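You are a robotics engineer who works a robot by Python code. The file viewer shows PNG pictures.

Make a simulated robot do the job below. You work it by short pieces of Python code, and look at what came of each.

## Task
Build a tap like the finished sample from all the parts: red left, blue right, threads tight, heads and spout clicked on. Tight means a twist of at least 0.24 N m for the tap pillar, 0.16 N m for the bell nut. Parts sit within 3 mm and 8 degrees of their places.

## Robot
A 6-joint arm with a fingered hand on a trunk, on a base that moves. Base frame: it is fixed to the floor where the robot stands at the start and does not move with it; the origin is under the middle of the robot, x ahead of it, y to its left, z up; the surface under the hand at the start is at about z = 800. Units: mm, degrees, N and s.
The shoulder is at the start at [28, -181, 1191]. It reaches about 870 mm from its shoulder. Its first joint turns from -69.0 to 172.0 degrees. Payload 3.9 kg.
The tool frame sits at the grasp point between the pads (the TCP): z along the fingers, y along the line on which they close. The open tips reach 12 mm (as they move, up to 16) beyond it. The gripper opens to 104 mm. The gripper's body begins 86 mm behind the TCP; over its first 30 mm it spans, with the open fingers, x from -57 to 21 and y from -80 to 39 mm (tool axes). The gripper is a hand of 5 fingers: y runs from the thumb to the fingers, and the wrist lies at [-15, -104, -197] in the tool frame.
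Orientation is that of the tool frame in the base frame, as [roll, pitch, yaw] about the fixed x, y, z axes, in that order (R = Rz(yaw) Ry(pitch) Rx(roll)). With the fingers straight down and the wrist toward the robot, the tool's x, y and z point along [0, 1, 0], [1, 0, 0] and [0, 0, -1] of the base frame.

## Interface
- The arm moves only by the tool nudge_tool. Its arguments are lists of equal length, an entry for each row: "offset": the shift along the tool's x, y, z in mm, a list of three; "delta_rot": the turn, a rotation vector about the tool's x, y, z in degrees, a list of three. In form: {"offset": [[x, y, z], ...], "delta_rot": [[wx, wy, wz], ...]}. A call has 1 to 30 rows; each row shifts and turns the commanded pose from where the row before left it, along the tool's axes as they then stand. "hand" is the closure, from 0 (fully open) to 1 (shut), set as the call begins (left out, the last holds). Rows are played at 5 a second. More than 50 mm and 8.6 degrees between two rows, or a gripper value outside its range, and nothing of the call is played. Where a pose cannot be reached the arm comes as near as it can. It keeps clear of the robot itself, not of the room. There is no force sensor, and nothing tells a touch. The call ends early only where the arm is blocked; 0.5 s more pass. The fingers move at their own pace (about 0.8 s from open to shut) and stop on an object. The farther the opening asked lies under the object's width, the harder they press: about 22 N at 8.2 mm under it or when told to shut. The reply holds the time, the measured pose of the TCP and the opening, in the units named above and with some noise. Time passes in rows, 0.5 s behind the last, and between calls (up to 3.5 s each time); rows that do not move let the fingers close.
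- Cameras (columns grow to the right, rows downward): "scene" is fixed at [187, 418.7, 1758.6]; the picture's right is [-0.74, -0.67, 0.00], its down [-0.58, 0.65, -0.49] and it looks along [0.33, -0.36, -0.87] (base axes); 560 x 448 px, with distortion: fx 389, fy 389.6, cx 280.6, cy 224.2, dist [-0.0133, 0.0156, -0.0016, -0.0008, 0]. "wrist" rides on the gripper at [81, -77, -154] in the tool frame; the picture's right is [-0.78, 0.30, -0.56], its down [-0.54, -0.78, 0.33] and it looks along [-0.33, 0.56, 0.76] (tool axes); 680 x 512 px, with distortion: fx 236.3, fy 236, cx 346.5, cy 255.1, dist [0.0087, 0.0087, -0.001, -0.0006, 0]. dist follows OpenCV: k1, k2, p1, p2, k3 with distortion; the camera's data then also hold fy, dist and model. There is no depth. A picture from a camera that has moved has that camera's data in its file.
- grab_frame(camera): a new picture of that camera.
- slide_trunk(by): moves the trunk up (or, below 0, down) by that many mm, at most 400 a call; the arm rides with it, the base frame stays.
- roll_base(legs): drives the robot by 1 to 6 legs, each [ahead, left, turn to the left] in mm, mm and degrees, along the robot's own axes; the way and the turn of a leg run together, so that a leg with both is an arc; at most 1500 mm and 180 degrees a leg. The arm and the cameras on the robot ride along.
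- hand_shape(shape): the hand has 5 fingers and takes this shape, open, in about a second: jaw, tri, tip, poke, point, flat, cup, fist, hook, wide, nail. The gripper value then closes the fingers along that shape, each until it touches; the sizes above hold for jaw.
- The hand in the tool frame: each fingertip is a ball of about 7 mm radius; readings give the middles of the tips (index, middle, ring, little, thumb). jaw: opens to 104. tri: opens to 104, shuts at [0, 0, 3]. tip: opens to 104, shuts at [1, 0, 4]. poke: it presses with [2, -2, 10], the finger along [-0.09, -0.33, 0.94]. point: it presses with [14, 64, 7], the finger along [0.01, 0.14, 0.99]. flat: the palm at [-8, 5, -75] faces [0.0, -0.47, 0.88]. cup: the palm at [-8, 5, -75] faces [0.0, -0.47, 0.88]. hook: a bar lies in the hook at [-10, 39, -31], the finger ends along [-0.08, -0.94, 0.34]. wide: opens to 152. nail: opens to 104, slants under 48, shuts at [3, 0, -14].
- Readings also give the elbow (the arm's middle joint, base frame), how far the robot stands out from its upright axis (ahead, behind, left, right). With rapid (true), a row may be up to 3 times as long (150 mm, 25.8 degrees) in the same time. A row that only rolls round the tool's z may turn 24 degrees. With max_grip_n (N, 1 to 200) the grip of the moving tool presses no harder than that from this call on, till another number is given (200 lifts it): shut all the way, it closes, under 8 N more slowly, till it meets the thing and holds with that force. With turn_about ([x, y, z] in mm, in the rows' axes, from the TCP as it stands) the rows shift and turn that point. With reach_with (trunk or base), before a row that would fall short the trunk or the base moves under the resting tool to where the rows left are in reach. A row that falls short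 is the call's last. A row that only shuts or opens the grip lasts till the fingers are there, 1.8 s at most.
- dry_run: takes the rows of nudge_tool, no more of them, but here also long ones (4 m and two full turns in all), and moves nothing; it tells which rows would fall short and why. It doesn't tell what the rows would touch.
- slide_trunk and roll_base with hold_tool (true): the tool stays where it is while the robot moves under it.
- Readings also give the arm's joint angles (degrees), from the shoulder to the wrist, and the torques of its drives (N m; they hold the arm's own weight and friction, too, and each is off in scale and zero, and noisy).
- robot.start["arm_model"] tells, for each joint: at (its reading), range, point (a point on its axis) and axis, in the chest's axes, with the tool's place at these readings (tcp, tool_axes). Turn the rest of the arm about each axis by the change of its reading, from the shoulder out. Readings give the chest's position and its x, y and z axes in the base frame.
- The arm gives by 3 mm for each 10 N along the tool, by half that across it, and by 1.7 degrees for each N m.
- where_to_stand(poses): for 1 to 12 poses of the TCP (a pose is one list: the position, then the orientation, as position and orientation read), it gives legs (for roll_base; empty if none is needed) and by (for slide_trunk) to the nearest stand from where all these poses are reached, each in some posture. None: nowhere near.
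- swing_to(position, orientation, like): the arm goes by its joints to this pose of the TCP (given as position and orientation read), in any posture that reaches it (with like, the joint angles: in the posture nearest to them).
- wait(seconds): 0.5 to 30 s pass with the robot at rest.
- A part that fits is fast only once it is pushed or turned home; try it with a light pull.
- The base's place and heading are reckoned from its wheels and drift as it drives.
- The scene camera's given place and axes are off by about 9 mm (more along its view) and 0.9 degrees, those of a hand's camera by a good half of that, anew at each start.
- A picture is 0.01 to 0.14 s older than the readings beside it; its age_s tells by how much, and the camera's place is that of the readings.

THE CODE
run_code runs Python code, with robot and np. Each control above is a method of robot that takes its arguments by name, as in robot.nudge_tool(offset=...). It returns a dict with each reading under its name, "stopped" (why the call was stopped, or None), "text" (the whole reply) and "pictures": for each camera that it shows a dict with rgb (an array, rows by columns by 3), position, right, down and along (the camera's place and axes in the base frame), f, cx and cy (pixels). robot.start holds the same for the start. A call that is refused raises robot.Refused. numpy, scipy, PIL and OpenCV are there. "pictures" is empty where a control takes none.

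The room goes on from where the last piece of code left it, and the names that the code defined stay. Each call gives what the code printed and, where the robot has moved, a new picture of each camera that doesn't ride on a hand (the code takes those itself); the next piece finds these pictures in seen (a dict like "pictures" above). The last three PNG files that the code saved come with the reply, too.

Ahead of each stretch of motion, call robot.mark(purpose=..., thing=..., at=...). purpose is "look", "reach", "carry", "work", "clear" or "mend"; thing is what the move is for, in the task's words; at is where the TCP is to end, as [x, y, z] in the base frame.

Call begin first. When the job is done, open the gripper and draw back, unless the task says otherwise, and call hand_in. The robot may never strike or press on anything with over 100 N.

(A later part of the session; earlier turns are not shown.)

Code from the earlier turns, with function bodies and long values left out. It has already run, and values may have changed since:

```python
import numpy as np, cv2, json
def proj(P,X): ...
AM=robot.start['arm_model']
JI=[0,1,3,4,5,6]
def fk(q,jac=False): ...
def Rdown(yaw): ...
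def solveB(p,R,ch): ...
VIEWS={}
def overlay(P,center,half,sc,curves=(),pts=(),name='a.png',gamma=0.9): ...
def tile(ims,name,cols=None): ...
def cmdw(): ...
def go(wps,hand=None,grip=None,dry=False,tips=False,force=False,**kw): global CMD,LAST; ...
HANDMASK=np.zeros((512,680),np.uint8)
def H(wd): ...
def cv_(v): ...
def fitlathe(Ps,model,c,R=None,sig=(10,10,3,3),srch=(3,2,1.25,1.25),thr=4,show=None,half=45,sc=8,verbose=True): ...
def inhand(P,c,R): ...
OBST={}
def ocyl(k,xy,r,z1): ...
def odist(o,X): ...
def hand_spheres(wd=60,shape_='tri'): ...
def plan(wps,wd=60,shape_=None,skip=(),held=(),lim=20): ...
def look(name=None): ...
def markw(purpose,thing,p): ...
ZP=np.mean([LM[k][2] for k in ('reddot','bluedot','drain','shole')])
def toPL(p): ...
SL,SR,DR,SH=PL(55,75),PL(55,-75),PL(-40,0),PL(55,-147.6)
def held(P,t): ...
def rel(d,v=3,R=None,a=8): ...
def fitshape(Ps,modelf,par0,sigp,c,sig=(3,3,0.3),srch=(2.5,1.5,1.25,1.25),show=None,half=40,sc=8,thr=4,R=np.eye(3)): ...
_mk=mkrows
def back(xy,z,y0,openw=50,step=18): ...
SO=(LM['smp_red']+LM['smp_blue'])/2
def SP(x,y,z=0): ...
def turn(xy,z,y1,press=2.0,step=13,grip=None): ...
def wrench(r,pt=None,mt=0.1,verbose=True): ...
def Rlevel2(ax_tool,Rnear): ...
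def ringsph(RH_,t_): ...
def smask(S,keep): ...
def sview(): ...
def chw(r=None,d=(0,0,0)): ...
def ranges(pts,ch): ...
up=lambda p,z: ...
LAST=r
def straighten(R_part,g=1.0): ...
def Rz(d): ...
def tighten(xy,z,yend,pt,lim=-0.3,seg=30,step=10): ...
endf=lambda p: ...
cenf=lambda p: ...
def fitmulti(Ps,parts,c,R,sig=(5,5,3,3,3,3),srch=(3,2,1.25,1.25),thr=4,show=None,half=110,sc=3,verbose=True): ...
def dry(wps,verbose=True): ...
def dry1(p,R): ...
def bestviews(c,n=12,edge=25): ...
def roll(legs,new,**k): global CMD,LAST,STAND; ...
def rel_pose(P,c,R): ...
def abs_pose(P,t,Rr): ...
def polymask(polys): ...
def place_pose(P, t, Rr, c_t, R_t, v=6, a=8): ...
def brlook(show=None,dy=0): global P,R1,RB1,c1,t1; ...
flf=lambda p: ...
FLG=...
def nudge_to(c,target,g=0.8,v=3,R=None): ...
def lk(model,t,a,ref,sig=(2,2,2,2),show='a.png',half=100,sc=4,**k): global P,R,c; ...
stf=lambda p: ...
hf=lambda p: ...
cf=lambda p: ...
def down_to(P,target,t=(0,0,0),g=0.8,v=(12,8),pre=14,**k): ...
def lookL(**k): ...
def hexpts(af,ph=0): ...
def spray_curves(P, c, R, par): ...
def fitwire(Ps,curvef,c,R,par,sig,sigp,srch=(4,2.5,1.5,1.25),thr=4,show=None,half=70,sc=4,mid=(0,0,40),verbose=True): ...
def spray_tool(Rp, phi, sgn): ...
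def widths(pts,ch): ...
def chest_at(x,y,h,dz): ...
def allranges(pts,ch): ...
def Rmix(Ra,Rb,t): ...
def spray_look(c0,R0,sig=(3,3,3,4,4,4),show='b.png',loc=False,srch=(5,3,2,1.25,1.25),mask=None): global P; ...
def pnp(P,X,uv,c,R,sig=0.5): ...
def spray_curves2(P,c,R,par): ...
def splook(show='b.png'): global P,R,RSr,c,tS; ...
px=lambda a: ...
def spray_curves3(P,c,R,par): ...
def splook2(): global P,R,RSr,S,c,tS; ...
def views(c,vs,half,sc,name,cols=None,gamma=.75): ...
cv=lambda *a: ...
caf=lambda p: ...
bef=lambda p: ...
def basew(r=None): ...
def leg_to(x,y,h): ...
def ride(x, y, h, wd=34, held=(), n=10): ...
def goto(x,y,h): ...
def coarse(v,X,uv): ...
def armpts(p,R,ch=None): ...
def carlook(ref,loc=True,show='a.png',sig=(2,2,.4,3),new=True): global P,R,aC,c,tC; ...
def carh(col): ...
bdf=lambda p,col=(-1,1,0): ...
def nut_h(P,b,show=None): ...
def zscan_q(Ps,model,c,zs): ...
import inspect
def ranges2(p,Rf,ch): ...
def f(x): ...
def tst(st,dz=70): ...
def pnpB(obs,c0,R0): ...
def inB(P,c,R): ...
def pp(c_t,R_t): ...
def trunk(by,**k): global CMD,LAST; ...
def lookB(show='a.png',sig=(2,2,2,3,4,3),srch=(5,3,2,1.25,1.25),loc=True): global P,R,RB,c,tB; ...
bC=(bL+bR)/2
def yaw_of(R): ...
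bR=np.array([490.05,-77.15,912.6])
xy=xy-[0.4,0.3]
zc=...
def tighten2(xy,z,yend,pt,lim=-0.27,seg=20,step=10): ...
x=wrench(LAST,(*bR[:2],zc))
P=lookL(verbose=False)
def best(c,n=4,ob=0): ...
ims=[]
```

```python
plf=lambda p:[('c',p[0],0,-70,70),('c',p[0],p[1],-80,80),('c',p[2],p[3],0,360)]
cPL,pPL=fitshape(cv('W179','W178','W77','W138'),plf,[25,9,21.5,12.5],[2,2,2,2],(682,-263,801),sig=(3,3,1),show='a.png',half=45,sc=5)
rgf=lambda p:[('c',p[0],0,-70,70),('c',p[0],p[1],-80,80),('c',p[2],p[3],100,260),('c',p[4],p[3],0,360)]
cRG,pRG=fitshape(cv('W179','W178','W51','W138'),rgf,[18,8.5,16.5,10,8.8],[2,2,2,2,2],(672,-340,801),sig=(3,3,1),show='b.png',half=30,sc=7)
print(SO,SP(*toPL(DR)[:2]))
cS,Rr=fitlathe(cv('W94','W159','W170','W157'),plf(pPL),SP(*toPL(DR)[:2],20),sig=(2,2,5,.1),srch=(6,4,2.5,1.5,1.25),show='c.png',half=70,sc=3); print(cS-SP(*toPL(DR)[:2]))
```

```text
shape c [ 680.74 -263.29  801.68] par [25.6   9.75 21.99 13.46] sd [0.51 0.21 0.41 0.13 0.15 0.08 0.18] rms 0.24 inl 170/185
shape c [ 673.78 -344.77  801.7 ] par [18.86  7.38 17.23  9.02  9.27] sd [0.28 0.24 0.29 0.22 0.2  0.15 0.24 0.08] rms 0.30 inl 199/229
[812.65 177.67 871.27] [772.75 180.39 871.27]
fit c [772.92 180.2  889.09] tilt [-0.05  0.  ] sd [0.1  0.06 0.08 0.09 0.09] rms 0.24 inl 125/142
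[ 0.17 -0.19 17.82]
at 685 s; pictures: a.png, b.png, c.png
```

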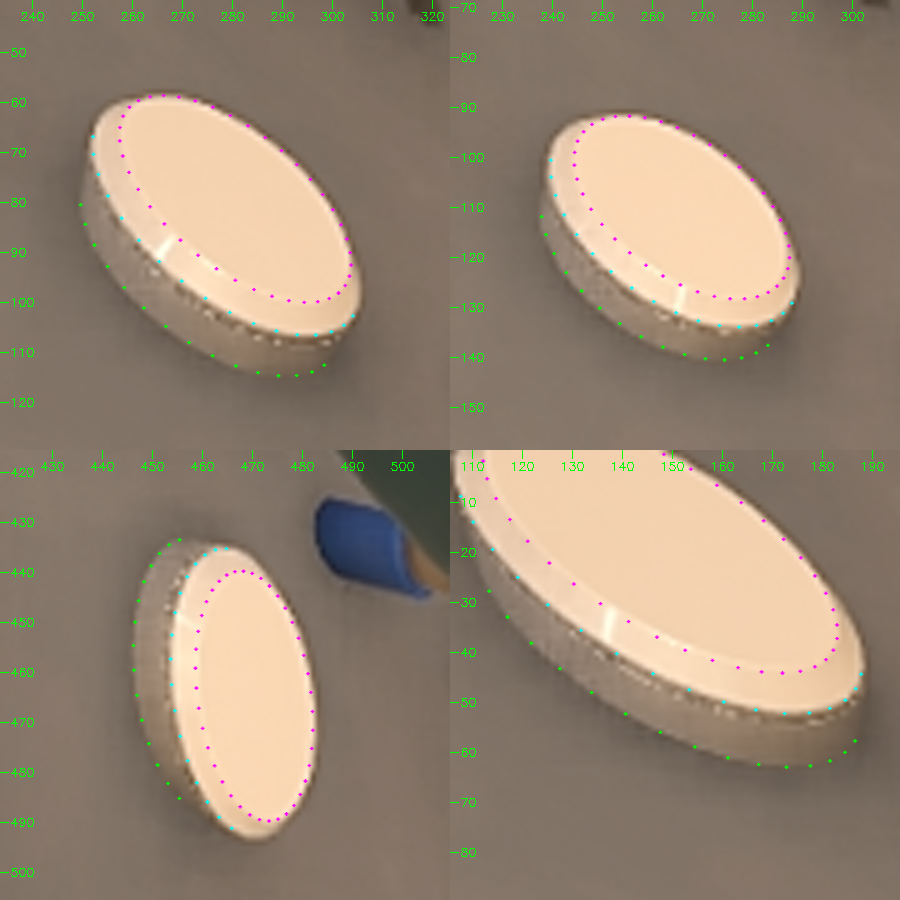

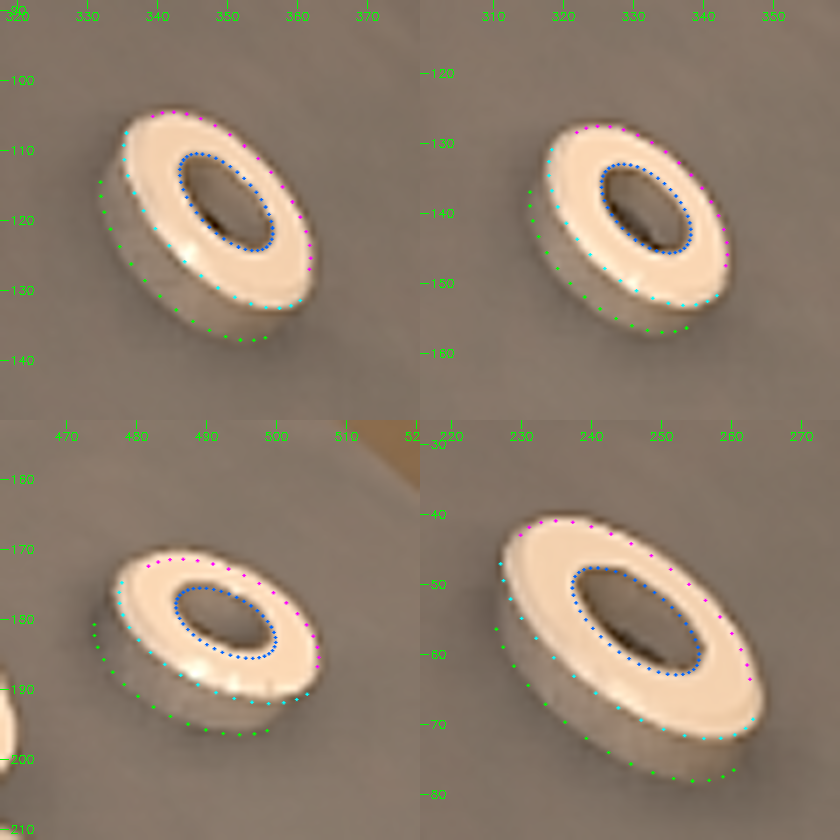

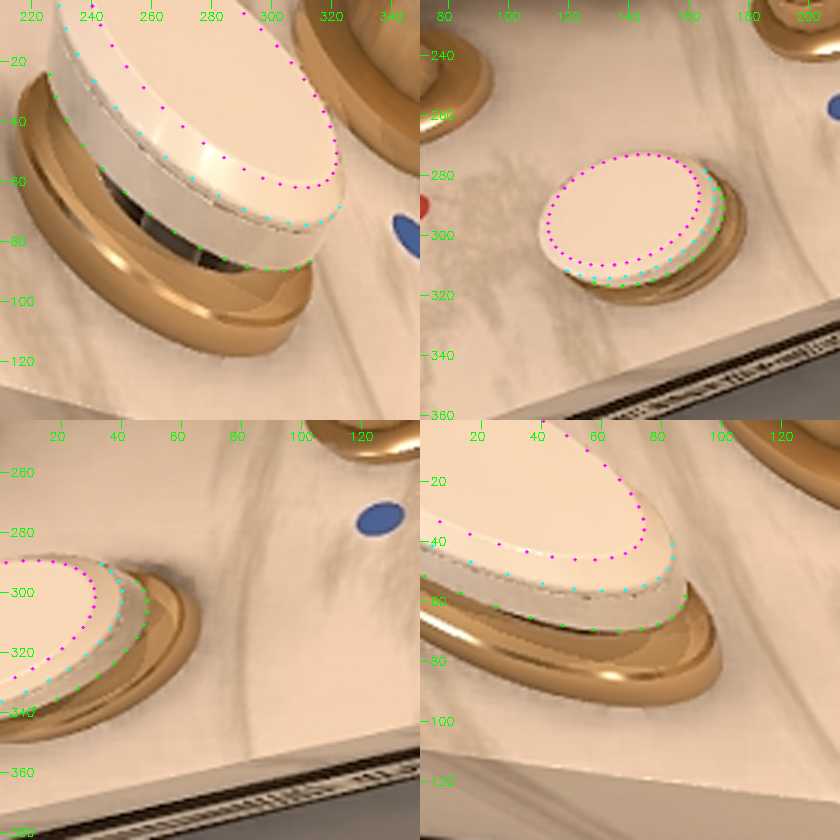

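```python
PLG=[('c',25.6,0,-70,70),('c',25.6,9.75,-80,80),('c',22.0,13.46,0,360)]
RNG=[('c',18.86,0,-70,70),('c',18.86,7.4,-80,80),('c',17.2,9.0,100,260),('c',9.27,9.0,0,360)]
ocyl('ring',cRG,19,811); ocyl('plug',cPL,25.6,815)
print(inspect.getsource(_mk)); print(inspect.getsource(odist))
def pose_clear(p,R,wd,shape_='tri',skip=(),ch=None,held=()):
    ch=ch or chw(); q=solveB(p,R,ch)
    if q is None: return None
    hs=hand_spheres(wd,shape_)+list(held); hp=np.array([s[:3] for s in hs],float); rr=[s[3] for s in hs]; nm=[s[4] for s in hs]
    pt=np.array(fk(q,True)[3])@ch[1].T+ch[0]; X=[np.array(p)+hp@R.T]
    for a,b,r_,n_ in ((pt[1],pt[2],55,'upper'),(pt[2],pt[3],52,'elbow'),(pt[3],pt[4],45,'fore'),(pt[4],np.array(p)+R@[-15,-70,-150],42,'wrist')):
        t=np.linspace(0,1,7)[:,None]; X.append(a+(b-a)*t); rr+=[r_]*7; nm+=[n_]*7
    X=np.concatenate(X); rr=np.array(rr); o=[]
    for k,ob in OBST.items():
        if k in skip: continue
        d=odist(ob,X)-rr; j=d.argmin(); o.append((round(d[j]),k,nm[j]))
    return q.round().tolist(),sorted(o)[:3]
for y in range(110,220,15): print(y,pose_clear((400.4,4.4,859),Rdown(y),68,skip=('plate','flange','strpost')))
for y in range(10,120,20): print(y,pose_clear((*cPL[:2],812),Rdown(y),68,skip=('table','plug')))
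for y in range(30,100,15): print(y,pose_clear((*cRG[:2],812),Rdown(y),54,skip=('table','ring','plug')))
for y in range(90,200,15): print(y,pose_clear((*bC[:2],953),Rdown(y),54,skip=('brC','brH')))
```

```text
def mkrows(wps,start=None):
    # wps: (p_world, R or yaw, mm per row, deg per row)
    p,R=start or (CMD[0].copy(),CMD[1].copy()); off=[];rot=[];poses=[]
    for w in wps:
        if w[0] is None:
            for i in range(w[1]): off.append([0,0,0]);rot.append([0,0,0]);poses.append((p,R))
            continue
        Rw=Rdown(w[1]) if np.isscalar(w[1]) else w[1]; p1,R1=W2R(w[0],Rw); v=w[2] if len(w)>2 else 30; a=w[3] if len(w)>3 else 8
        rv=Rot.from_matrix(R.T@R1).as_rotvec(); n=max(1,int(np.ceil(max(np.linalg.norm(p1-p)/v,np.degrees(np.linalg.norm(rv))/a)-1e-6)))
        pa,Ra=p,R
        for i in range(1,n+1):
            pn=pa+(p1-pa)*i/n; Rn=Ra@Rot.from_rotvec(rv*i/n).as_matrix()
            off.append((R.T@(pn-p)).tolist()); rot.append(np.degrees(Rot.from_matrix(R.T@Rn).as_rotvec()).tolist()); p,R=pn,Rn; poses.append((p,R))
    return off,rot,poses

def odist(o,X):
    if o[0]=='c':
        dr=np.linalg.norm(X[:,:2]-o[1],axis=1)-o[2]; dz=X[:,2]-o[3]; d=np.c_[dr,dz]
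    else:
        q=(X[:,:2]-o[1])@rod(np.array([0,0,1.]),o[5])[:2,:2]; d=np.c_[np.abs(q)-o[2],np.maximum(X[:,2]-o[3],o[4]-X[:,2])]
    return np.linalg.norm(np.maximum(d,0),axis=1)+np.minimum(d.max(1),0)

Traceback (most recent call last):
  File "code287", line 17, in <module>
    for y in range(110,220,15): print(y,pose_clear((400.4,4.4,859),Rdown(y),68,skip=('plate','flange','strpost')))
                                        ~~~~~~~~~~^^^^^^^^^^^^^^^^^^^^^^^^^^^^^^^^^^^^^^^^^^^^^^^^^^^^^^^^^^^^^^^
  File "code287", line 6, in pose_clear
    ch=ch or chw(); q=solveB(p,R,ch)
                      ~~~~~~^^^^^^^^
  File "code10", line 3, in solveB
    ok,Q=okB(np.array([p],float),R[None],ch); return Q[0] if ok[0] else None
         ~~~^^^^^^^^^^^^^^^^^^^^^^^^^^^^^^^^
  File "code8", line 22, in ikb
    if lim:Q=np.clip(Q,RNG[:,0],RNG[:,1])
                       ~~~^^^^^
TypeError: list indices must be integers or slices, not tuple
at 685 s; pictures: none, as the robot has not moved
```

```python
RING=RNG
import linecache,re
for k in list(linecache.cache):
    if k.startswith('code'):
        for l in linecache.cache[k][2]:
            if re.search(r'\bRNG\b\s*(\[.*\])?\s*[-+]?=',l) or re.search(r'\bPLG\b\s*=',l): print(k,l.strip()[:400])
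print(JI,robot.start['arm_model'].keys() if hasattr(robot.start['arm_model'],'keys') else robot.start['arm_model'])
```

```text
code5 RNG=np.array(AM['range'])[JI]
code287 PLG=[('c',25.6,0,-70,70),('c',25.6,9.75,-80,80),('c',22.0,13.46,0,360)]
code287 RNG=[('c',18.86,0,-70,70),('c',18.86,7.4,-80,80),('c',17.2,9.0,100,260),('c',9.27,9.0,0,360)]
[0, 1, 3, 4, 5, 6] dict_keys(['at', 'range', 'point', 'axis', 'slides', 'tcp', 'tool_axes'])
at 685 s; pictures: none, as the robot has not moved
```

```python
RNG=np.array(AM['range'])[JI]; print(RNG.tolist())
for y in range(110,220,15): print(y,pose_clear((400.4,4.4,859),Rdown(y),68,skip=('plate','flange','strpost')))
for y in range(10,120,20): print(y,pose_clear((*cPL[:2],812),Rdown(y),68,skip=('table','plug')))
for y in range(30,100,15): print(y,pose_clear((*cRG[:2],812),Rdown(y),54,skip=('table','ring','plug')))
for y in range(90,200,15): print(y,pose_clear((*bC[:2],953),Rdown(y),54,skip=('brC','brH')))
```

```text
[[-66.0, 170.0], [-23.0, 147.0], [2.0, 144.0], [-164.0, 164.0], [-115.0, 115.0], [-172.0, 172.0]]
110 None
125 ([-30.0, 14.0, 132.0, 23.0, -65.0, -18.0], [(19, 'brH', 'curl'), (22, 'brT', 'curl'), (28, 'brC', 'curl')])
140 ([-29.0, 22.0, 131.0, 37.0, -67.0, -29.0], [(13, 'brH', 'curl'), (19, 'brT', 'curl'), (21, 'brC', 'curl')])
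155 ([-25.0, 28.0, 129.0, 49.0, -71.0, -41.0], [(14, 'brH', 'curl'), (19, 'brT', 'curl'), (22, 'brC', 'curl')])
170 ([-20.0, 30.0, 125.0, 58.0, -79.0, -54.0], [(19, 'brH', 'body'), (23, 'brT', 'curl'), (27, 'bellR', 'body')])
185 ([-15.0, 28.0, 122.0, 63.0, -90.0, -67.0], [(20, 'bellR', 'body'), (24, 'brH', 'body'), (25, 'stemR', 'wrist')])
200 ([-9.0, 25.0, 118.0, 64.0, -103.0, -79.0], [(11, 'bellR', 'wrist'), (11, 'stemR', 'wrist'), (22, 'brH', 'body')])
215 None
10 ([40.0, 18.0, 26.0, -26.0, -62.0, 89.0], [(9, 'stemR', 'fore'), (14, 'ring', 'tip'), (26, 'bellR', 'fore')])
30 ([29.0, 21.0, 44.0, -17.0, -57.0, 69.0], [(13, 'stemR', 'fore'), (17, 'bellR', 'fore'), (21, 'ring', 'tip')])
50 ([23.0, 24.0, 52.0, -4.0, -50.0, 46.0], [(27, 'ring', 'curl'), (37, 'bellR', 'fore'), (40, 'stemR', 'fore')])
70 ([21.0, 28.0, 56.0, 15.0, -45.0, 19.0], [(28, 'ring', 'curl'), (43, 'head1', 'thumb'), (52, 'head2', 'fing')])
90 ([23.0, 32.0, 53.0, 38.0, -45.0, -14.0], [(33, 'head1', 'thumb'), (34, 'ring', 'curl'), (48, 'sp8', 'fing')])
110 ([33.0, 35.0, 39.0, 57.0, -52.0, -50.0], [(30, 'head1', 'thumb'), (35, 'sp8', 'fing'), (42, 'sp9', 'fing')])
30 ([36.0, 27.0, 27.0, -12.0, -45.0, 63.0], [(44, 'head1', 'thumb'), (60, 'stemR', 'elbow'), (63, 'bellR', 'elbow')])
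45 ([31.0, 30.0, 36.0, 1.0, -42.0, 44.0], [(37, 'head1', 'thumb'), (72, 'spray', 'fore'), (77, 'head2', 'fing')])
60 ([29.0, 32.0, 39.0, 16.0, -39.0, 21.0], [(33, 'head1', 'thumb'), (69, 'head2', 'fing'), (86, 'spray', 'fore')])
75 ([31.0, 35.0, 37.0, 35.0, -38.0, -7.0], [(34, 'head1', 'thumb'), (62, 'head2', 'fing'), (105, 'spray', 'fore')])
90 None
90 None
105 ([-9.0, 8.0, 133.0, 10.0, -87.0, 1.0], [(14, 'brT', 'tip'), (22, 'stemR', 'curl'), (24, 'bellR', 'curl')])
120 ([-10.0, 20.0, 133.0, 26.0, -84.0, -5.0], [(10, 'brT', 'tip'), (26, 'bellL', 'fing'), (28, 'brR', 'tip')])
135 ([-9.0, 29.0, 131.0, 42.0, -81.0, -14.0], [(5, 'brT', 'tip'), (17, 'bellL', 'fing'), (20, 'brR', 'tip')])
150 ([-6.0, 34.0, 128.0, 55.0, -82.0, -26.0], [(3, 'brT', 'tip'), (10, 'bellL', 'fing'), (15, 'bellR', 'thumb')])
165 ([-1.0, 35.0, 123.0, 65.0, -88.0, -40.0], [(2, 'brT', 'tip'), (8, 'bellL', 'fing'), (10, 'bellR', 'thumb')])
180 ([5.0, 33.0, 118.0, 71.0, -98.0, -54.0], [(2, 'brT', 'tip'), (8, 'bellR', 'thumb'), (9, 'bellL', 'fing')])
195 ([10.0, 29.0, 113.0, 73.0, -110.0, -66.0], [(2, 'brT', 'tip'), (8, 'bellL', 'fing'), (12, 'bellR', 'thumb')])
at 685 s; pictures: none, as the robot has not moved
```

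```python
pp_=cPL[:2]-[3.5,1.5]
w=[(None,3),((*xy,zc+6),74,8,8),((*xy,1008),74,16,8),((560,-135,1000),76,28,8),((660,-245,890),80,30,8),((*pp_,842),80,20,8)]
Q=plan(w,wd=66,shape_='tri',lim=15); dry(w); print(Q[::2].round())
```

```text
model q min [-14.  15.  64.  -7. -97.   7.] max [ 18.  41. 139.  27. -50.  43.] bad []
clear bellR/tip 10@3, stemR/tip 10@9, brB/tip 11@3, bellR/curl 12@0, bellR/fing 12@3, bellR/thumb 15@2
22 rows
22 every row is in reach
[[-13.  15. 131.  -7. -87.  35.]
 [-13.  15. 131.  -7. -87.  35.]
 [-13.  19. 135.  -1. -89.  34.]
 [-11.  22. 138.   1. -95.  36.]
 [ -9.  29. 136.   7. -94.  40.]
 [ -6.  37. 129.  15. -88.  43.]
 [ -4.  41. 120.  19. -80.  40.]
 [ -1.  40. 109.  21. -72.  34.]
 [  4.  39.  96.  23. -65.  26.]
 [ 12.  36.  81.  26. -58.  16.]
 [ 16.  34.  70.  26. -53.  10.]]
at 685 s; pictures: scene
```

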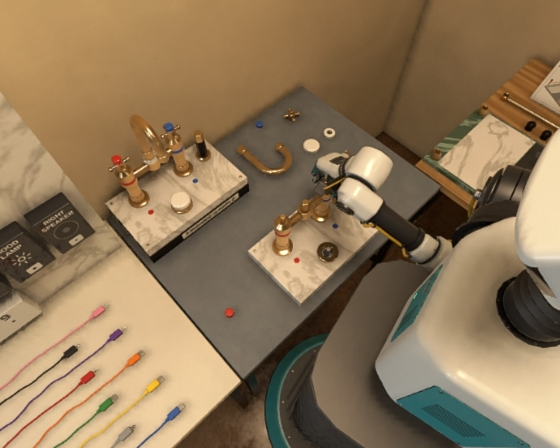

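```python
markw('clear','bell nut',(*xy,1008)); go(w[:3],hand=H(68),tips=True)
markw('reach','drain plug',up(cPL,812)); go(w[3:],tips=True)
P=lookL(); c,R=fitlathe([P],PLG,cPL,sig=(3,3,.5,.2),srch=(5,3,2,1.25),show='a.png',half=70,sc=6); print(cPL,P['tw'][0])
```

```text
t 688.3 pos [ 487.07  -79.86 1011.4 ] yaw 73.8 dev [0.3  2.34 3.4 ] rdev [-0.15 -0.16 -0.17] w 66.0 stop None
   q [-8.0, 19.4, 0.0, 139.8, -0.6, -98.9, 33.1] tau [5.78, 5.64, 0.34, 5.44, -0.9, 0.56, -0.01]
   tips [[9.5, 40.0, 4.3], [-7.7, 41.0, 4.0], [-24.8, -6.6, -56.2], [-36.7, -8.8, -61.7], [-0.8, -41.0, 3.0]]
t 691.6 pos [ 678.94 -262.23  845.3 ] yaw 79.8 dev [1.71 2.56 3.3 ] rdev [-0.33 -0.14 -0.17] w 66.0 stop None
   q [17.4, 32.6, 0.0, 66.7, 25.2, -50.4, 8.9] tau [12.47, 10.92, 0.3, 5.48, -0.99, 0.83, -0.08]
   tips [[9.5, 40.0, 4.3], [-7.7, 41.0, 4.0], [-24.8, -6.6, -56.2], [-36.7, -8.8, -61.7], [-0.8, -41.0, 3.0]]
W196
loc W196 [0. 0. 0. 0. 0. 0.]  rms nan inl 0/0 []
fit c [ 682.54 -263.58  801.84] tilt [0.02 0.04] sd [0.21 0.22 0.47 0.2  0.2 ] rms 0.32 inl 25/32
[ 680.74 -263.29  801.68] [ 679.29 -261.42  846.  ]
at 692 s; pictures: scene, a.png
```

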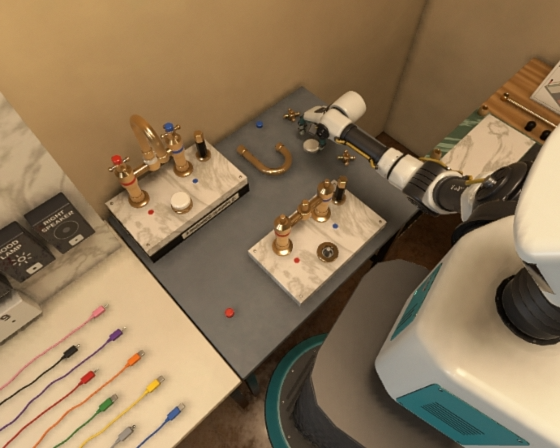

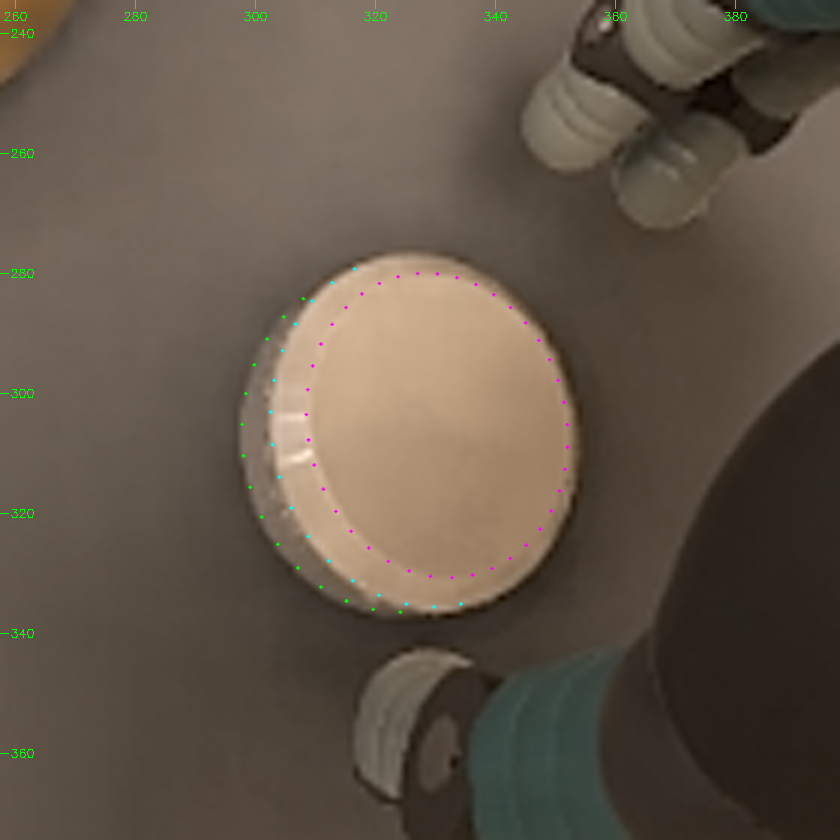

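```python
PLG=[('c',25.6,0,-75,75),('c',25.6,9.4,0,360),('c',22.0,13.46,-100,100)]
c,R=fitlathe([P],PLG,c,sig=(3,3,1.5,.2),srch=(2,1.25,1.25)); cPL=c.copy()
down_to(P,up(cPL,813.0),(0,0,0),g=0.9,v=(12,7),tips=True); x=wrench(LAST)
P=look(); c,R=fitlathe([P],PLG,cPL,sig=(3,3,1.5,.2),srch=(3,2,1.25),show='a.png',half=70,sc=6); tN,aN=inhand(P,c,R)
```

```text
fit c [ 681.63 -262.76  804.23] tilt [0.03 0.03] sd [0.19 0.29 0.59 0.19 0.2 ] rms 0.27 inl 39/47
t 692.9 pos [ 681.43 -263.56  812.9 ] yaw 79.8 dev [2.09 2.44 3.9 ] rdev [-0.33 -0.14 -0.17] w 66.0 stop None
   q [20.2, 30.2, 0.0, 58.1, 24.9, -44.8, 5.1] tau [12.93, 10.57, 0.24, 5.6, -0.94, 0.87, -0.04]
   tips [[9.5, 40.0, 4.3], [-7.7, 41.0, 4.0], [-24.8, -6.6, -56.2], [-36.7, -8.8, -61.7], [-0.8, -41.0, 3.0]]
   F [ 1.  -0.8 -1. ] M [0.   0.01 0.02] sd Mz 0.07 dtau [ 0.15  0.18 -0.25 -0.09  0.08 -0.04]
W197
fit c [ 681.66 -263.31  802.66] tilt [0.03 0.05] sd [0.19 0.25 0.47 0.19 0.19] rms 0.18 inl 36/42
in hand [ 0.12 -0.51  9.36] axis [-0.    0.01 -1.  ] tilt 0.4
at 693 s; pictures: scene, a.png
```

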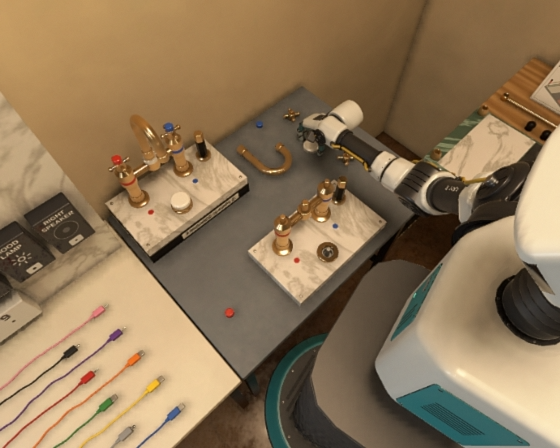

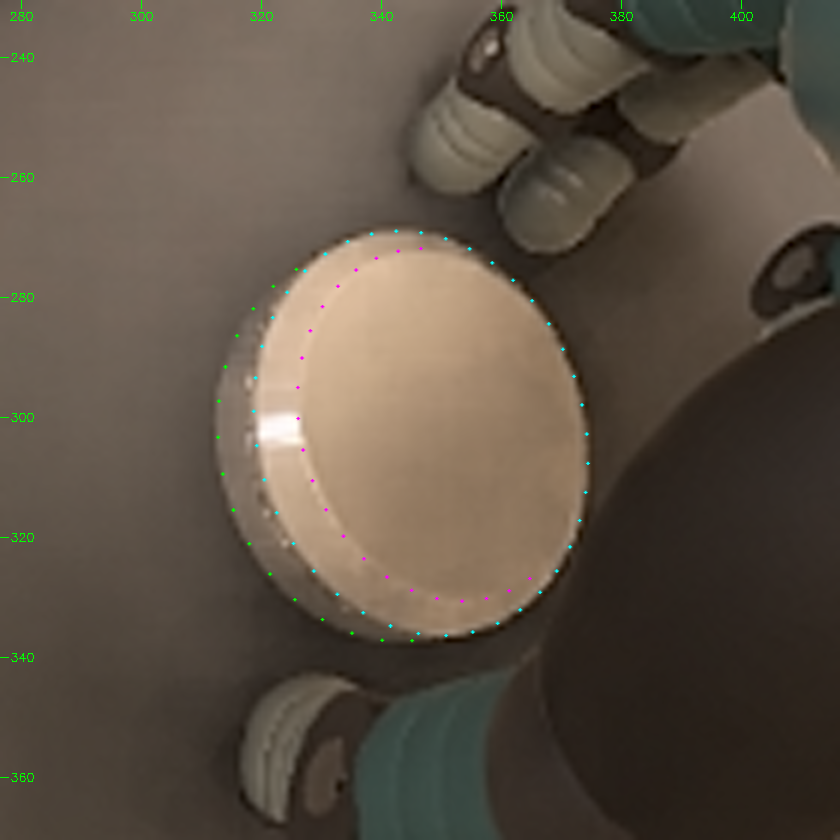

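```python
go([rel([0,0,-2],3)]); x=wrench(LAST)
go([(None,2)],hand=1,grip=16,tips=True)
OBST.pop('plug'); markw('carry','drain plug',(400.4,4.4,859))
go([rel([0,0,16],5),rel([-12,6,50],14)],tips=True); x=wrench(LAST)
P=look(); c,R=fitlathe([P],PLG,held(P,np.array([0,0,10.])),sig=(2,2,2,2),srch=(3,2,1.25,1.25),show='a.png',half=70,sc=6); tN,aN=inhand(P,c,R)
```

```text
t 693.5 pos [ 683.52 -264.68  811.9 ] yaw 79.8 dev [4.18 1.31 4.9 ] rdev [-0.35 -0.24 -0.17] w 66.0 stop None
   q [20.6, 30.0, 0.0, 57.3, 24.9, -44.4, 4.7] tau [12.25, 9.92, 0.27, 5.15, -0.76, 0.7, -0.08]
   F [ 0.9 -0.5 -2.5] M [0.02 0.01 0.09] sd Mz 0.07 dtau [-0.6  -0.42 -0.71  0.09 -0.09 -0.08]
t 694.4 pos [ 682.63 -263.17  812.  ] yaw 79.8 dev [3.29 2.82 5.  ] rdev [-0.33 -0.14 -0.17] w 49.2 stop None
   q [20.7, 30.1, 0.0, 57.3, 25.0, -44.6, 4.6] tau [11.98, 10.69, 0.28, 5.04, -0.73, 0.62, -0.07]
   tips [[9.3, 28.1, 4.1], [-8.0, 30.1, 4.2], [-24.8, -6.6, -56.2], [-36.7, -8.8, -61.7], [0.3, -35.0, 2.3]]
t 697.1 pos [ 669.71 -256.52  861.5 ] yaw 79.7 dev [2.37 3.48 4.5 ] rdev [-0.45 -0.22 -0.27] w 42.7 stop None
   q [13.7, 34.3, 0.0, 74.1, 25.1, -53.7, 12.8] tau [11.41, 12.42, 0.32, 6.17, -0.93, 0.81, 0.0]
   tips [[9.0, 26.6, 3.5], [-9.2, 26.9, 3.7], [-24.8, -2.9, -66.1], [-36.1, -7.1, -70.9], [-1.9, -32.1, 3.5]]
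   F [-1.2 -0.1  1.8] M [ 0.08 -0.04  0.05] sd Mz 0.06 dtau [-0.31  1.37  0.43  0.01  0.04  0.  ]
W198
fit c [ 665.71 -255.78  853.66] tilt [ 0.61 -0.21] sd [0.52 0.54 0.95 0.71 0.92] rms 0.34 inl 23/26
in hand [ 0.43 -3.54  8.08] axis [-0.02  0.   -1.  ] tilt 0.9
at 697 s; pictures: scene, a.png
```

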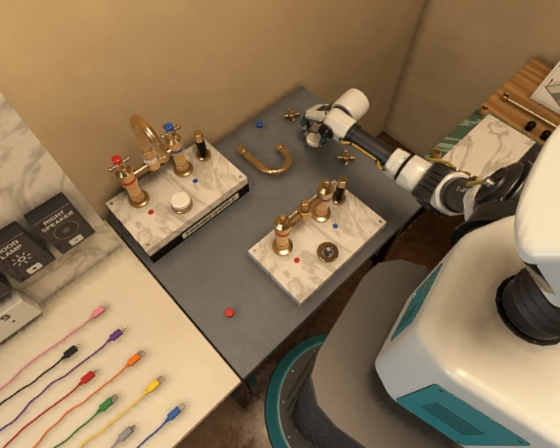

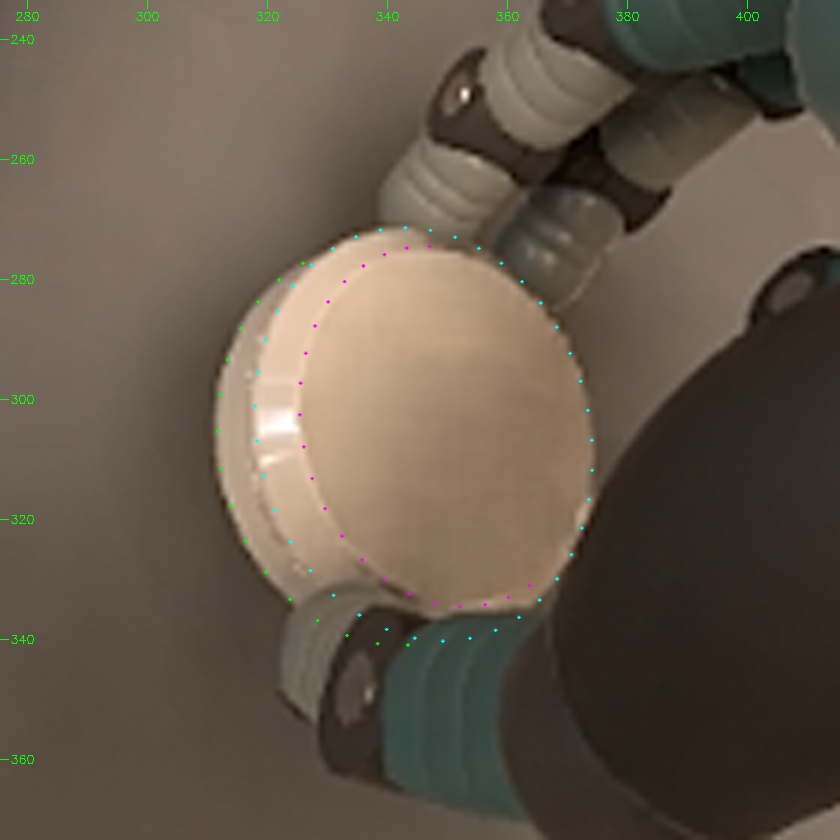

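```python
Q7=cv_('W197'); plf2=lambda p:[('c',p[0],0,-75,75),('c',p[0],p[1],0,360),('c',p[2],p[3],-100,100)]
c7,p7=fitshape([Q7],plf2,[25.9,9.4,22.2,13.46],[1,.7,1,.3],up((681.7,-262.8),Q7['tw'][0][2]-11.5),sig=(3,3,.01),show='b.png',half=70,sc=6)
PLG=plf2(p7)
c,R=fitlathe([P],PLG,held(P,np.array([-.6,-2.2,10.6])),sig=(2,2,.7,1.5),srch=(2,1.25,1.25),show='a.png',half=70,sc=6); tN,aN=inhand(P,c,R)
DRp=np.array([400.44,4.42,ZP+17.8])
hp=[(x_,y_,4,8,'plug') for x_,y_ in ((18,0),(-18,0),(0,16),(0,-20))]
for w in ([((600,-215,930),95,26,8),((540,-120,1015),115,26,8),((440,-30,1020),130,26,8),((400,0,960),130,22,8),((397,1,880),130,18,8)],
          [((600,-200,960),100,26,8),((560,-60,1012),125,26,8),((495,-5,1012),135,26,8),((420,0,990),135,22,8),((397,1,930),132,20,8),((397,1,880),130,18,8)],
          [((560,-245,870),95,26,8),((430,-230,880),120,26,8),((390,-130,885),130,26,8),((397,1,880),130,26,8)]):
    Q=plan(w,wd=44,shape_='tri',held=hp,lim=20); print(np.abs(np.diff(Q,axis=0)).max(0).round()); dry(w)
```

```text
shape c [ 682.29 -264.32  800.52] par [25.83  9.87 22.41 13.42] sd [0.13 0.17 0.01 0.1  0.29 0.16 0.28] rms 0.11 inl 42/44
fit c [ 666.29 -256.91  851.49] tilt [ 0.03 -0.13] sd [0.34 0.32 0.56 0.58 0.87] rms 0.25 inl 27/32
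in hand [-0.58 -2.78 10.27] axis [-0.01  0.   -1.  ] tilt 0.4
model q min [-37.  20.  79.  28. -71. -18.] max [ 10.  76. 144.  61. -42.  31.] bad [(9, np.float64(5.6)), (10, np.float64(52.6)), (11, np.float64(70.5)), (12, np.float64(86.0)), (13, np.float64(98.3)), (14, np.float64(104.4)), (15, np.float64(86.5)), (16, np.float64(65.1)), (17, np.float64(39.2)), (18, np.float64(20.4)), (19, np.float64(33.6)), (20, np.float64(30.2)), (21, np.float64(11.5))]
clear strpost/plug 11@25, stemR/plug 14@12, strpost/tip 20@25
26 rows
[ 7. 15.  7. 11.  9. 11.]
26 would fall short: row 10, 11, 12, 13, 15, 16 (row 10: the arm can't take that pose from this posture; short by 16.0 mm and 2.0 degrees; another posture of the arm reaches the last pose; with reach_with the robot looks for a place 
model q min [-32.  20.  79.  28. -82. -18.] max [ 10.  57. 144.  51. -55.  16.] bad [(18, np.float64(15.9)), (19, np.float64(34.5)), (20, np.float64(26.7)), (21, np.float64(17.4)), (22, np.float64(7.0))]
clear strpost/plug 11@26, brC/tip 19@17, strpost/tip 20@26
27 rows
[7. 8. 7. 4. 6. 6.]
27 would fall short: row 18, 19, 20 (row 18: joint 3 at its end (1 is at the shoulder); short by 3.0 mm and 0.0 degrees; another posture of the arm reaches the last pose; with reach_with the robot looks for a place from which the row
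model q min [-64.  20.  78. -39. -66. -18.] max [  8.  80. 136.  45.  11. 107.] bad [(8, np.float64(11.3)), (9, np.float64(39.1)), (10, np.float64(67.1)), (11, np.float64(58.5)), (12, np.float64(49.0)), (13, np.float64(41.6)), (14, np.float64(34.2)), (15, np.float64(24.5)), (16, np.float64(14.3))]
clear strpost/plug 11@21, strpost/tip 13@20, bellR/curl 14@18, brB/curl 15@18, bellR/body 19@18
22 rows
[14. 16. 14. 70. 20. 68.]
22 would fall short: row 9, 10, 11 (row 9: the arm can't take that pose from this posture; short by 19.0 mm and 4.0 degrees; another posture of the arm reaches the last pose; with reach_with the robot looks for a place from which the
at 697 s; pictures: scene, b.png, a.png
```

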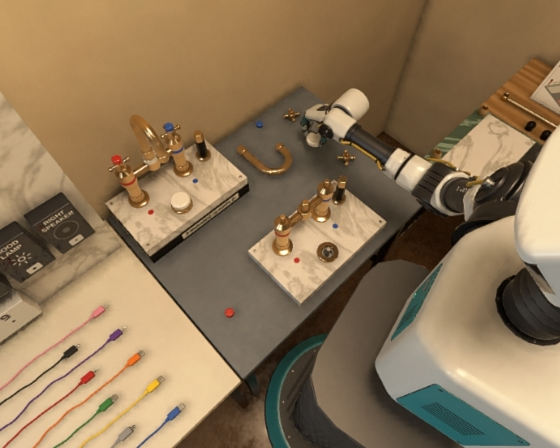

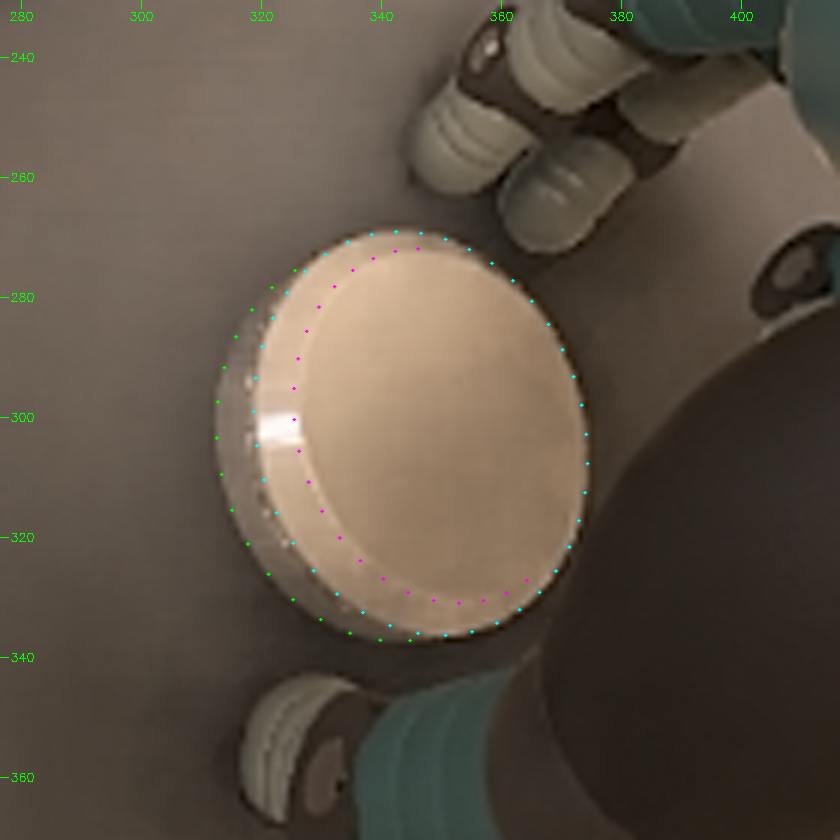

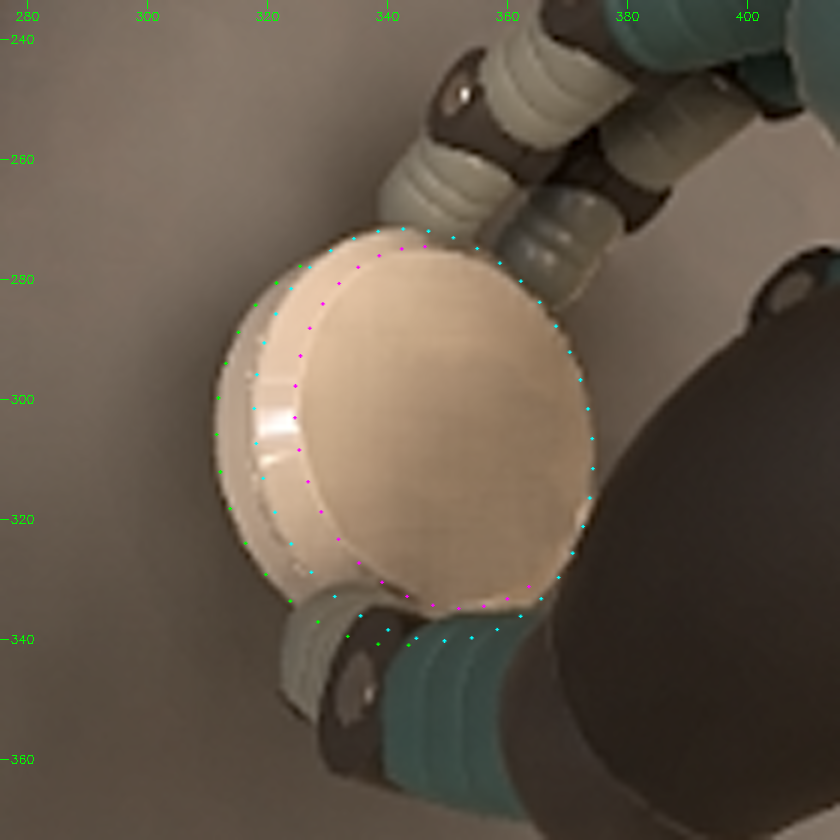

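```python
for yy,zz in ((165,997),(175,997)):
    w=[((610,-170,950),110,26,8),((565,-40,zz),150,26,8),((495,-3,zz),yy,24,8),((435,0,zz-12),yy,22,8),((402,1,940),yy,20,8),((397,1,878),yy-5,18,8)]
    Q=plan(w,wd=44,shape_='tri',held=hp,lim=20); print(np.abs(np.diff(Q,axis=0)).max(0).round()); dry(w)
```

```text
model q min [-26.  34.  79.  31. -87. -41.] max [ 11.  57. 139.  72. -55.   9.] bad []
clear brC/plug 8@16, strpost/plug 9@25, brC/tip 17@16, brH/curl 18@25, strpost/tip 19@25
26 rows
[6. 5. 6. 4. 7. 5.]
26 every row is in reach
model q min [-22.  35.  79.  31. -94. -50.] max [ 11.  53. 136.  78. -55.   9.] bad []
clear brC/plug 8@16, strpost/plug 10@25, brC/tip 19@14, strpost/tip 19@25
26 rows
[5. 5. 6. 4. 6. 5.]
26 every row is in reach
at 697 s; pictures: scene
```

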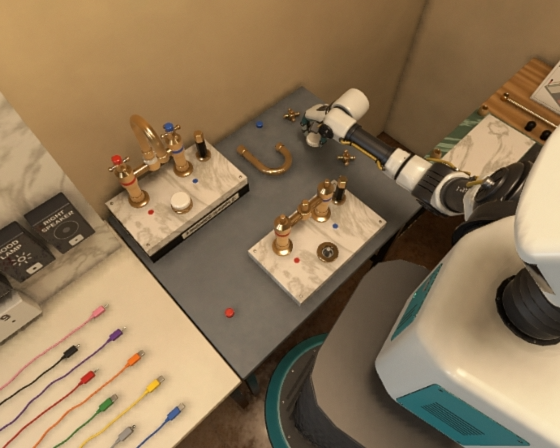

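```python
yy,zz=175,1004
w=[((610,-170,955),110,26,8),((565,-40,zz),150,26,8),((495,-3,zz),yy,24,8),((432,0,zz-12),yy,22,8),((400,1,940),yy,20,8),((397,1,877),yy-5,18,8)]
Q=plan(w,wd=44,shape_='tri',held=hp,lim=20)
go(w,tips=True)
tN,aN=lk(PLG,tN,aN,DRp,sig=(2,2,.7,1.5),half=80,sc=5)
print(FLG)
Pm=dict(P); cf,_=fitlathe([Pm],[('c',FLG[0][1],FLG[0][2],-70,70)],up(DRp,ZP),sig=(2,2,.1,.1),srch=(3,2,1.25),show='b.png',half=80,sc=5)
```

```text
model q min [-22.  35.  79.  31. -94. -50.] max [ 11.  56. 137.  80. -55.   9.] bad []
clear strpost/plug 9@26, brC/plug 15@16, strpost/tip 18@26
27 rows
t 703.7 pos [399.36   4.47 881.3 ] yaw 169.7 dev [2.36 3.47 4.3 ] rdev [-0.15 -0.28 -0.27] w 41.2 stop None
   q [-21.2, 32.6, 0.0, 129.9, 58.6, -78.6, -49.7] tau [3.02, 6.88, 0.29, 6.13, -0.15, 0.61, 0.0]
   tips [[8.1, 26.0, 4.2], [-8.0, 26.6, 3.5], [-24.8, -2.9, -66.1], [-36.1, -7.1, -70.9], [-1.9, -32.1, 3.5]]
W199
loc W199 [ 1.17 -0.7   0.68  0.08  0.09 -0.05]  rms 0.13 inl 105/107 ['bluedot', 'eF', 'eN', 'eL', 'sNL', 'smp_sNL', 'esN']
fit c [401.12   3.57 869.64] tilt [-0.2  -0.16] sd [0.31 0.32 0.54 0.71 0.48] rms 0.14 inl 35/37
in hand [-1.09 -3.21 10.62] axis [-0.    0.01 -1.  ] tilt 0.4
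off [ 0.68 -0.85 21.06]
[('c', 28.5, 29.3, 0, 360), ('c', 16.0, 29.3, 0, 360), ('c', 28.6, 21.5, -70, 70)]
fit c [401.95   4.84 830.79] tilt [-0.  0.] sd [0.48 0.83 0.1  0.1  0.1 ] rms 0.17 inl 3/3
at 704 s; pictures: scene, a.png, b.png
```

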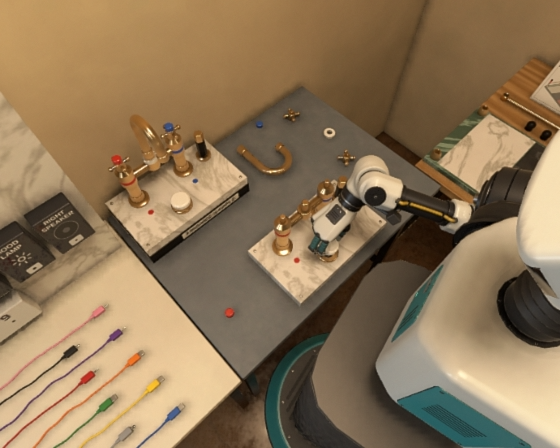

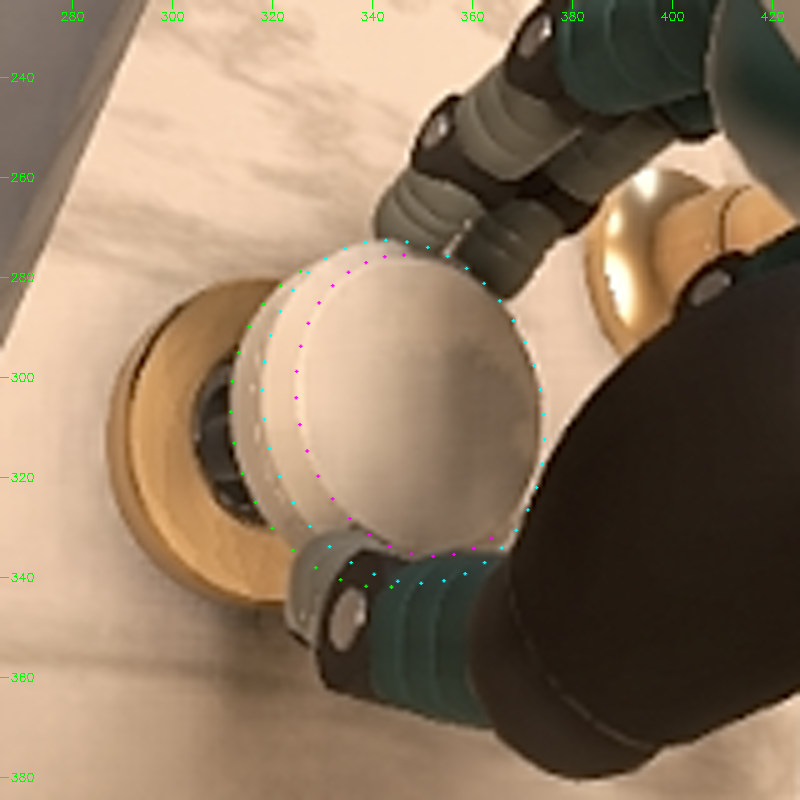

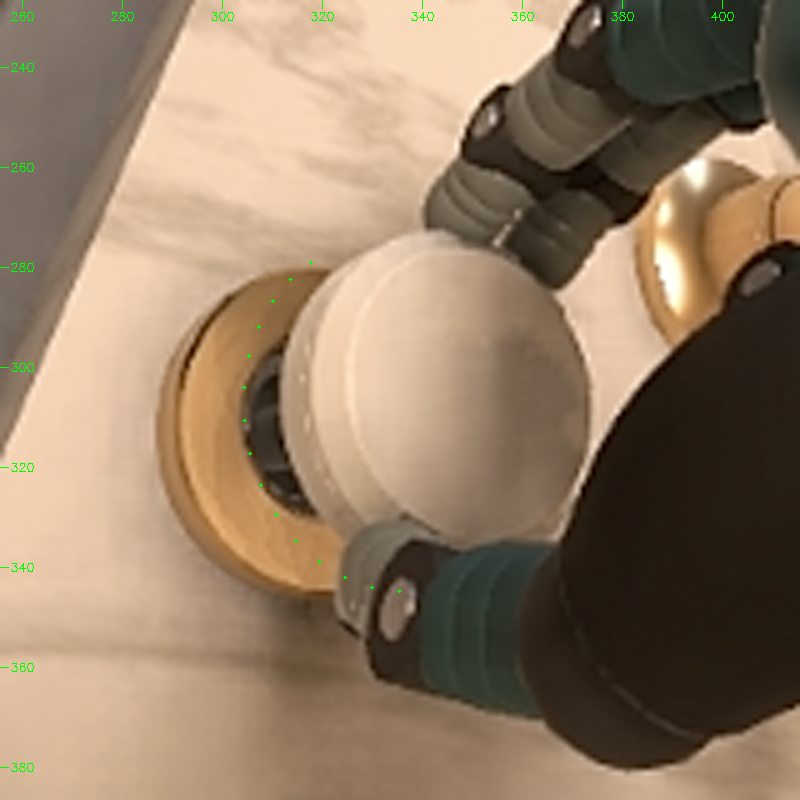

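```python
POST=[('c',5.2,26.4,90,270),('s',5.25,12,25,(1,-1))]
vs=cv('W167','W176','W185','W194','W169')
for Q in vs: Q['mask']=None
cp,_=fitlathe(vs,POST,up(DRp,ZP),sig=(2,2,1,.1),srch=(3,2,1.25,1.25),show='b.png',half=30,sc=7)
cf,_=fitlathe([P],[('c',28.6,0,-90,90),('c',16,7.8,-60,60)],up(DRp,ZP),sig=(2,2,.1,.1),srch=(3,2,1.25))
cf2,_=fitlathe(vs,[('c',28.6,0,-90,90),('c',16,7.8,0,360)],up(DRp,ZP),sig=(2,2,.1,.1),srch=(3,2,1.25))
```

```text
fit c [400.04   4.3  830.75] tilt [-0.01 -0.01] sd [0.08 0.09 0.28 0.1  0.1 ] rms 0.36 inl 59/78
fit c [399.13   4.42 830.78] tilt [ 0. -0.] sd [0.16 0.17 0.1  0.1  0.1 ] rms 0.20 inl 16/19
fit c [400.65   4.19 830.81] tilt [-0.    0.01] sd [0.07 0.08 0.09 0.1  0.1 ] rms 0.38 inl 87/110
at 704 s; pictures: b.png
```

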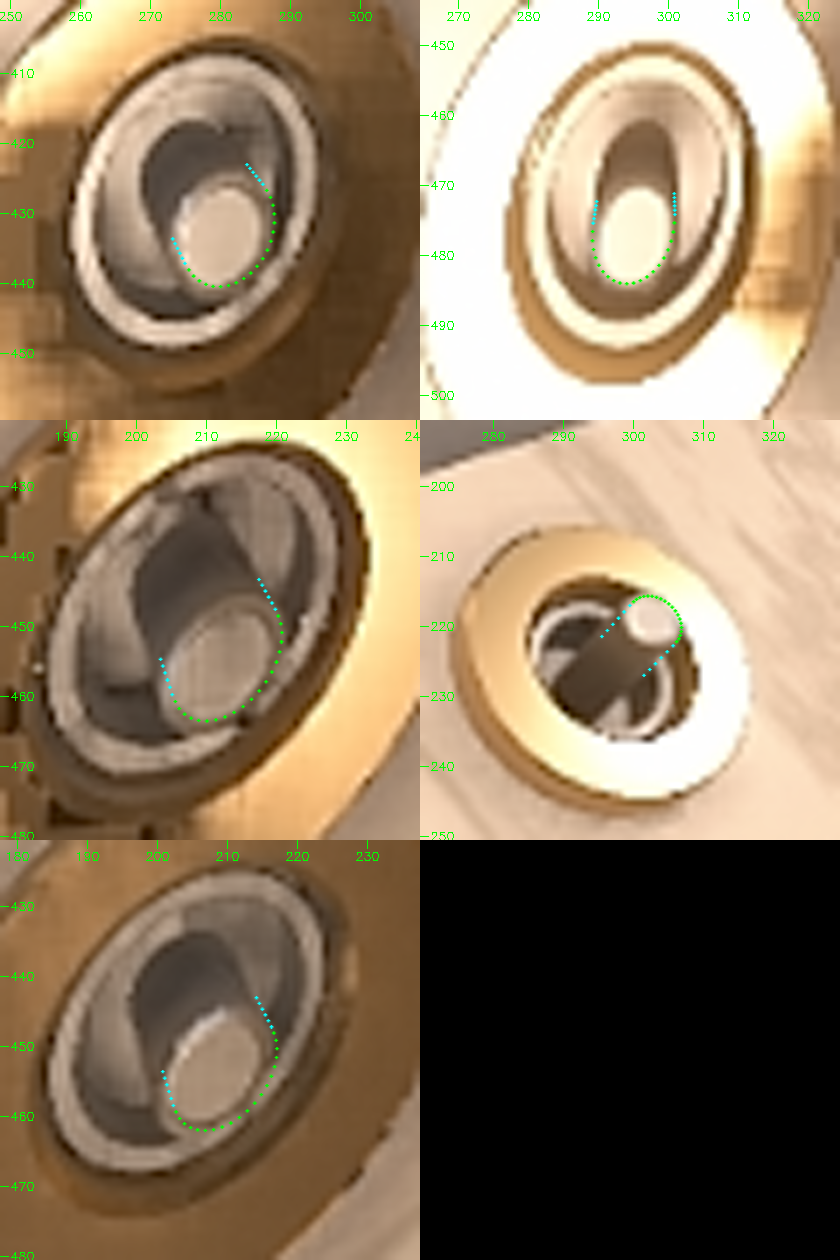

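```python
DRp=np.array([399.6,4.4,ZP+17.8])
go([nudge_to(c,up(DRp,860.8),g=0.9,v=4)]); tN,aN=lk(PLG,tN,aN,DRp,sig=(2,2,.5,1.5),half=80,sc=5)
cf,_=fitlathe([P],[('c',28.6,0,-90,90),('c',28.2,7.6,-70,70)],up(DRp,ZP),sig=(2,2,.1,.1),srch=(3,2,1.25),show='b.png',half=80,sc=5)
```

```text
t 704.8 pos [398.37   5.79 872.2 ] yaw 169.7 dev [2.74 4.03 4.04] rdev [-0.15 -0.28 -0.27] w 41.4 stop None
   q [-20.9, 30.4, 0.0, 128.6, 57.4, -79.3, -51.4] tau [3.01, 5.86, 0.3, 6.29, -0.18, 0.6, -0.01]
W200
loc W200 [ 1.85 -0.4   1.15  0.05  0.07 -0.06]  rms 0.15 inl 112/116 ['bluedot', 'eF', 'eN', 'eL', 'sNL', 'smp_sNL', 'esN']
fit c [400.46   5.1  860.92] tilt [-0.02  0.66] sd [0.27 0.3  0.45 0.68 0.45] rms 0.12 inl 34/37
in hand [-0.4  -3.4  10.74] axis [-0.01  0.01 -1.  ] tilt 0.9
off [ 0.86  0.7  12.34]
fit c [399.1    5.34 830.78] tilt [-0.01 -0.  ] sd [0.15 0.21 0.1  0.1  0.1 ] rms 0.34 inl 13/17
at 705 s; pictures: scene, a.png, b.png
```

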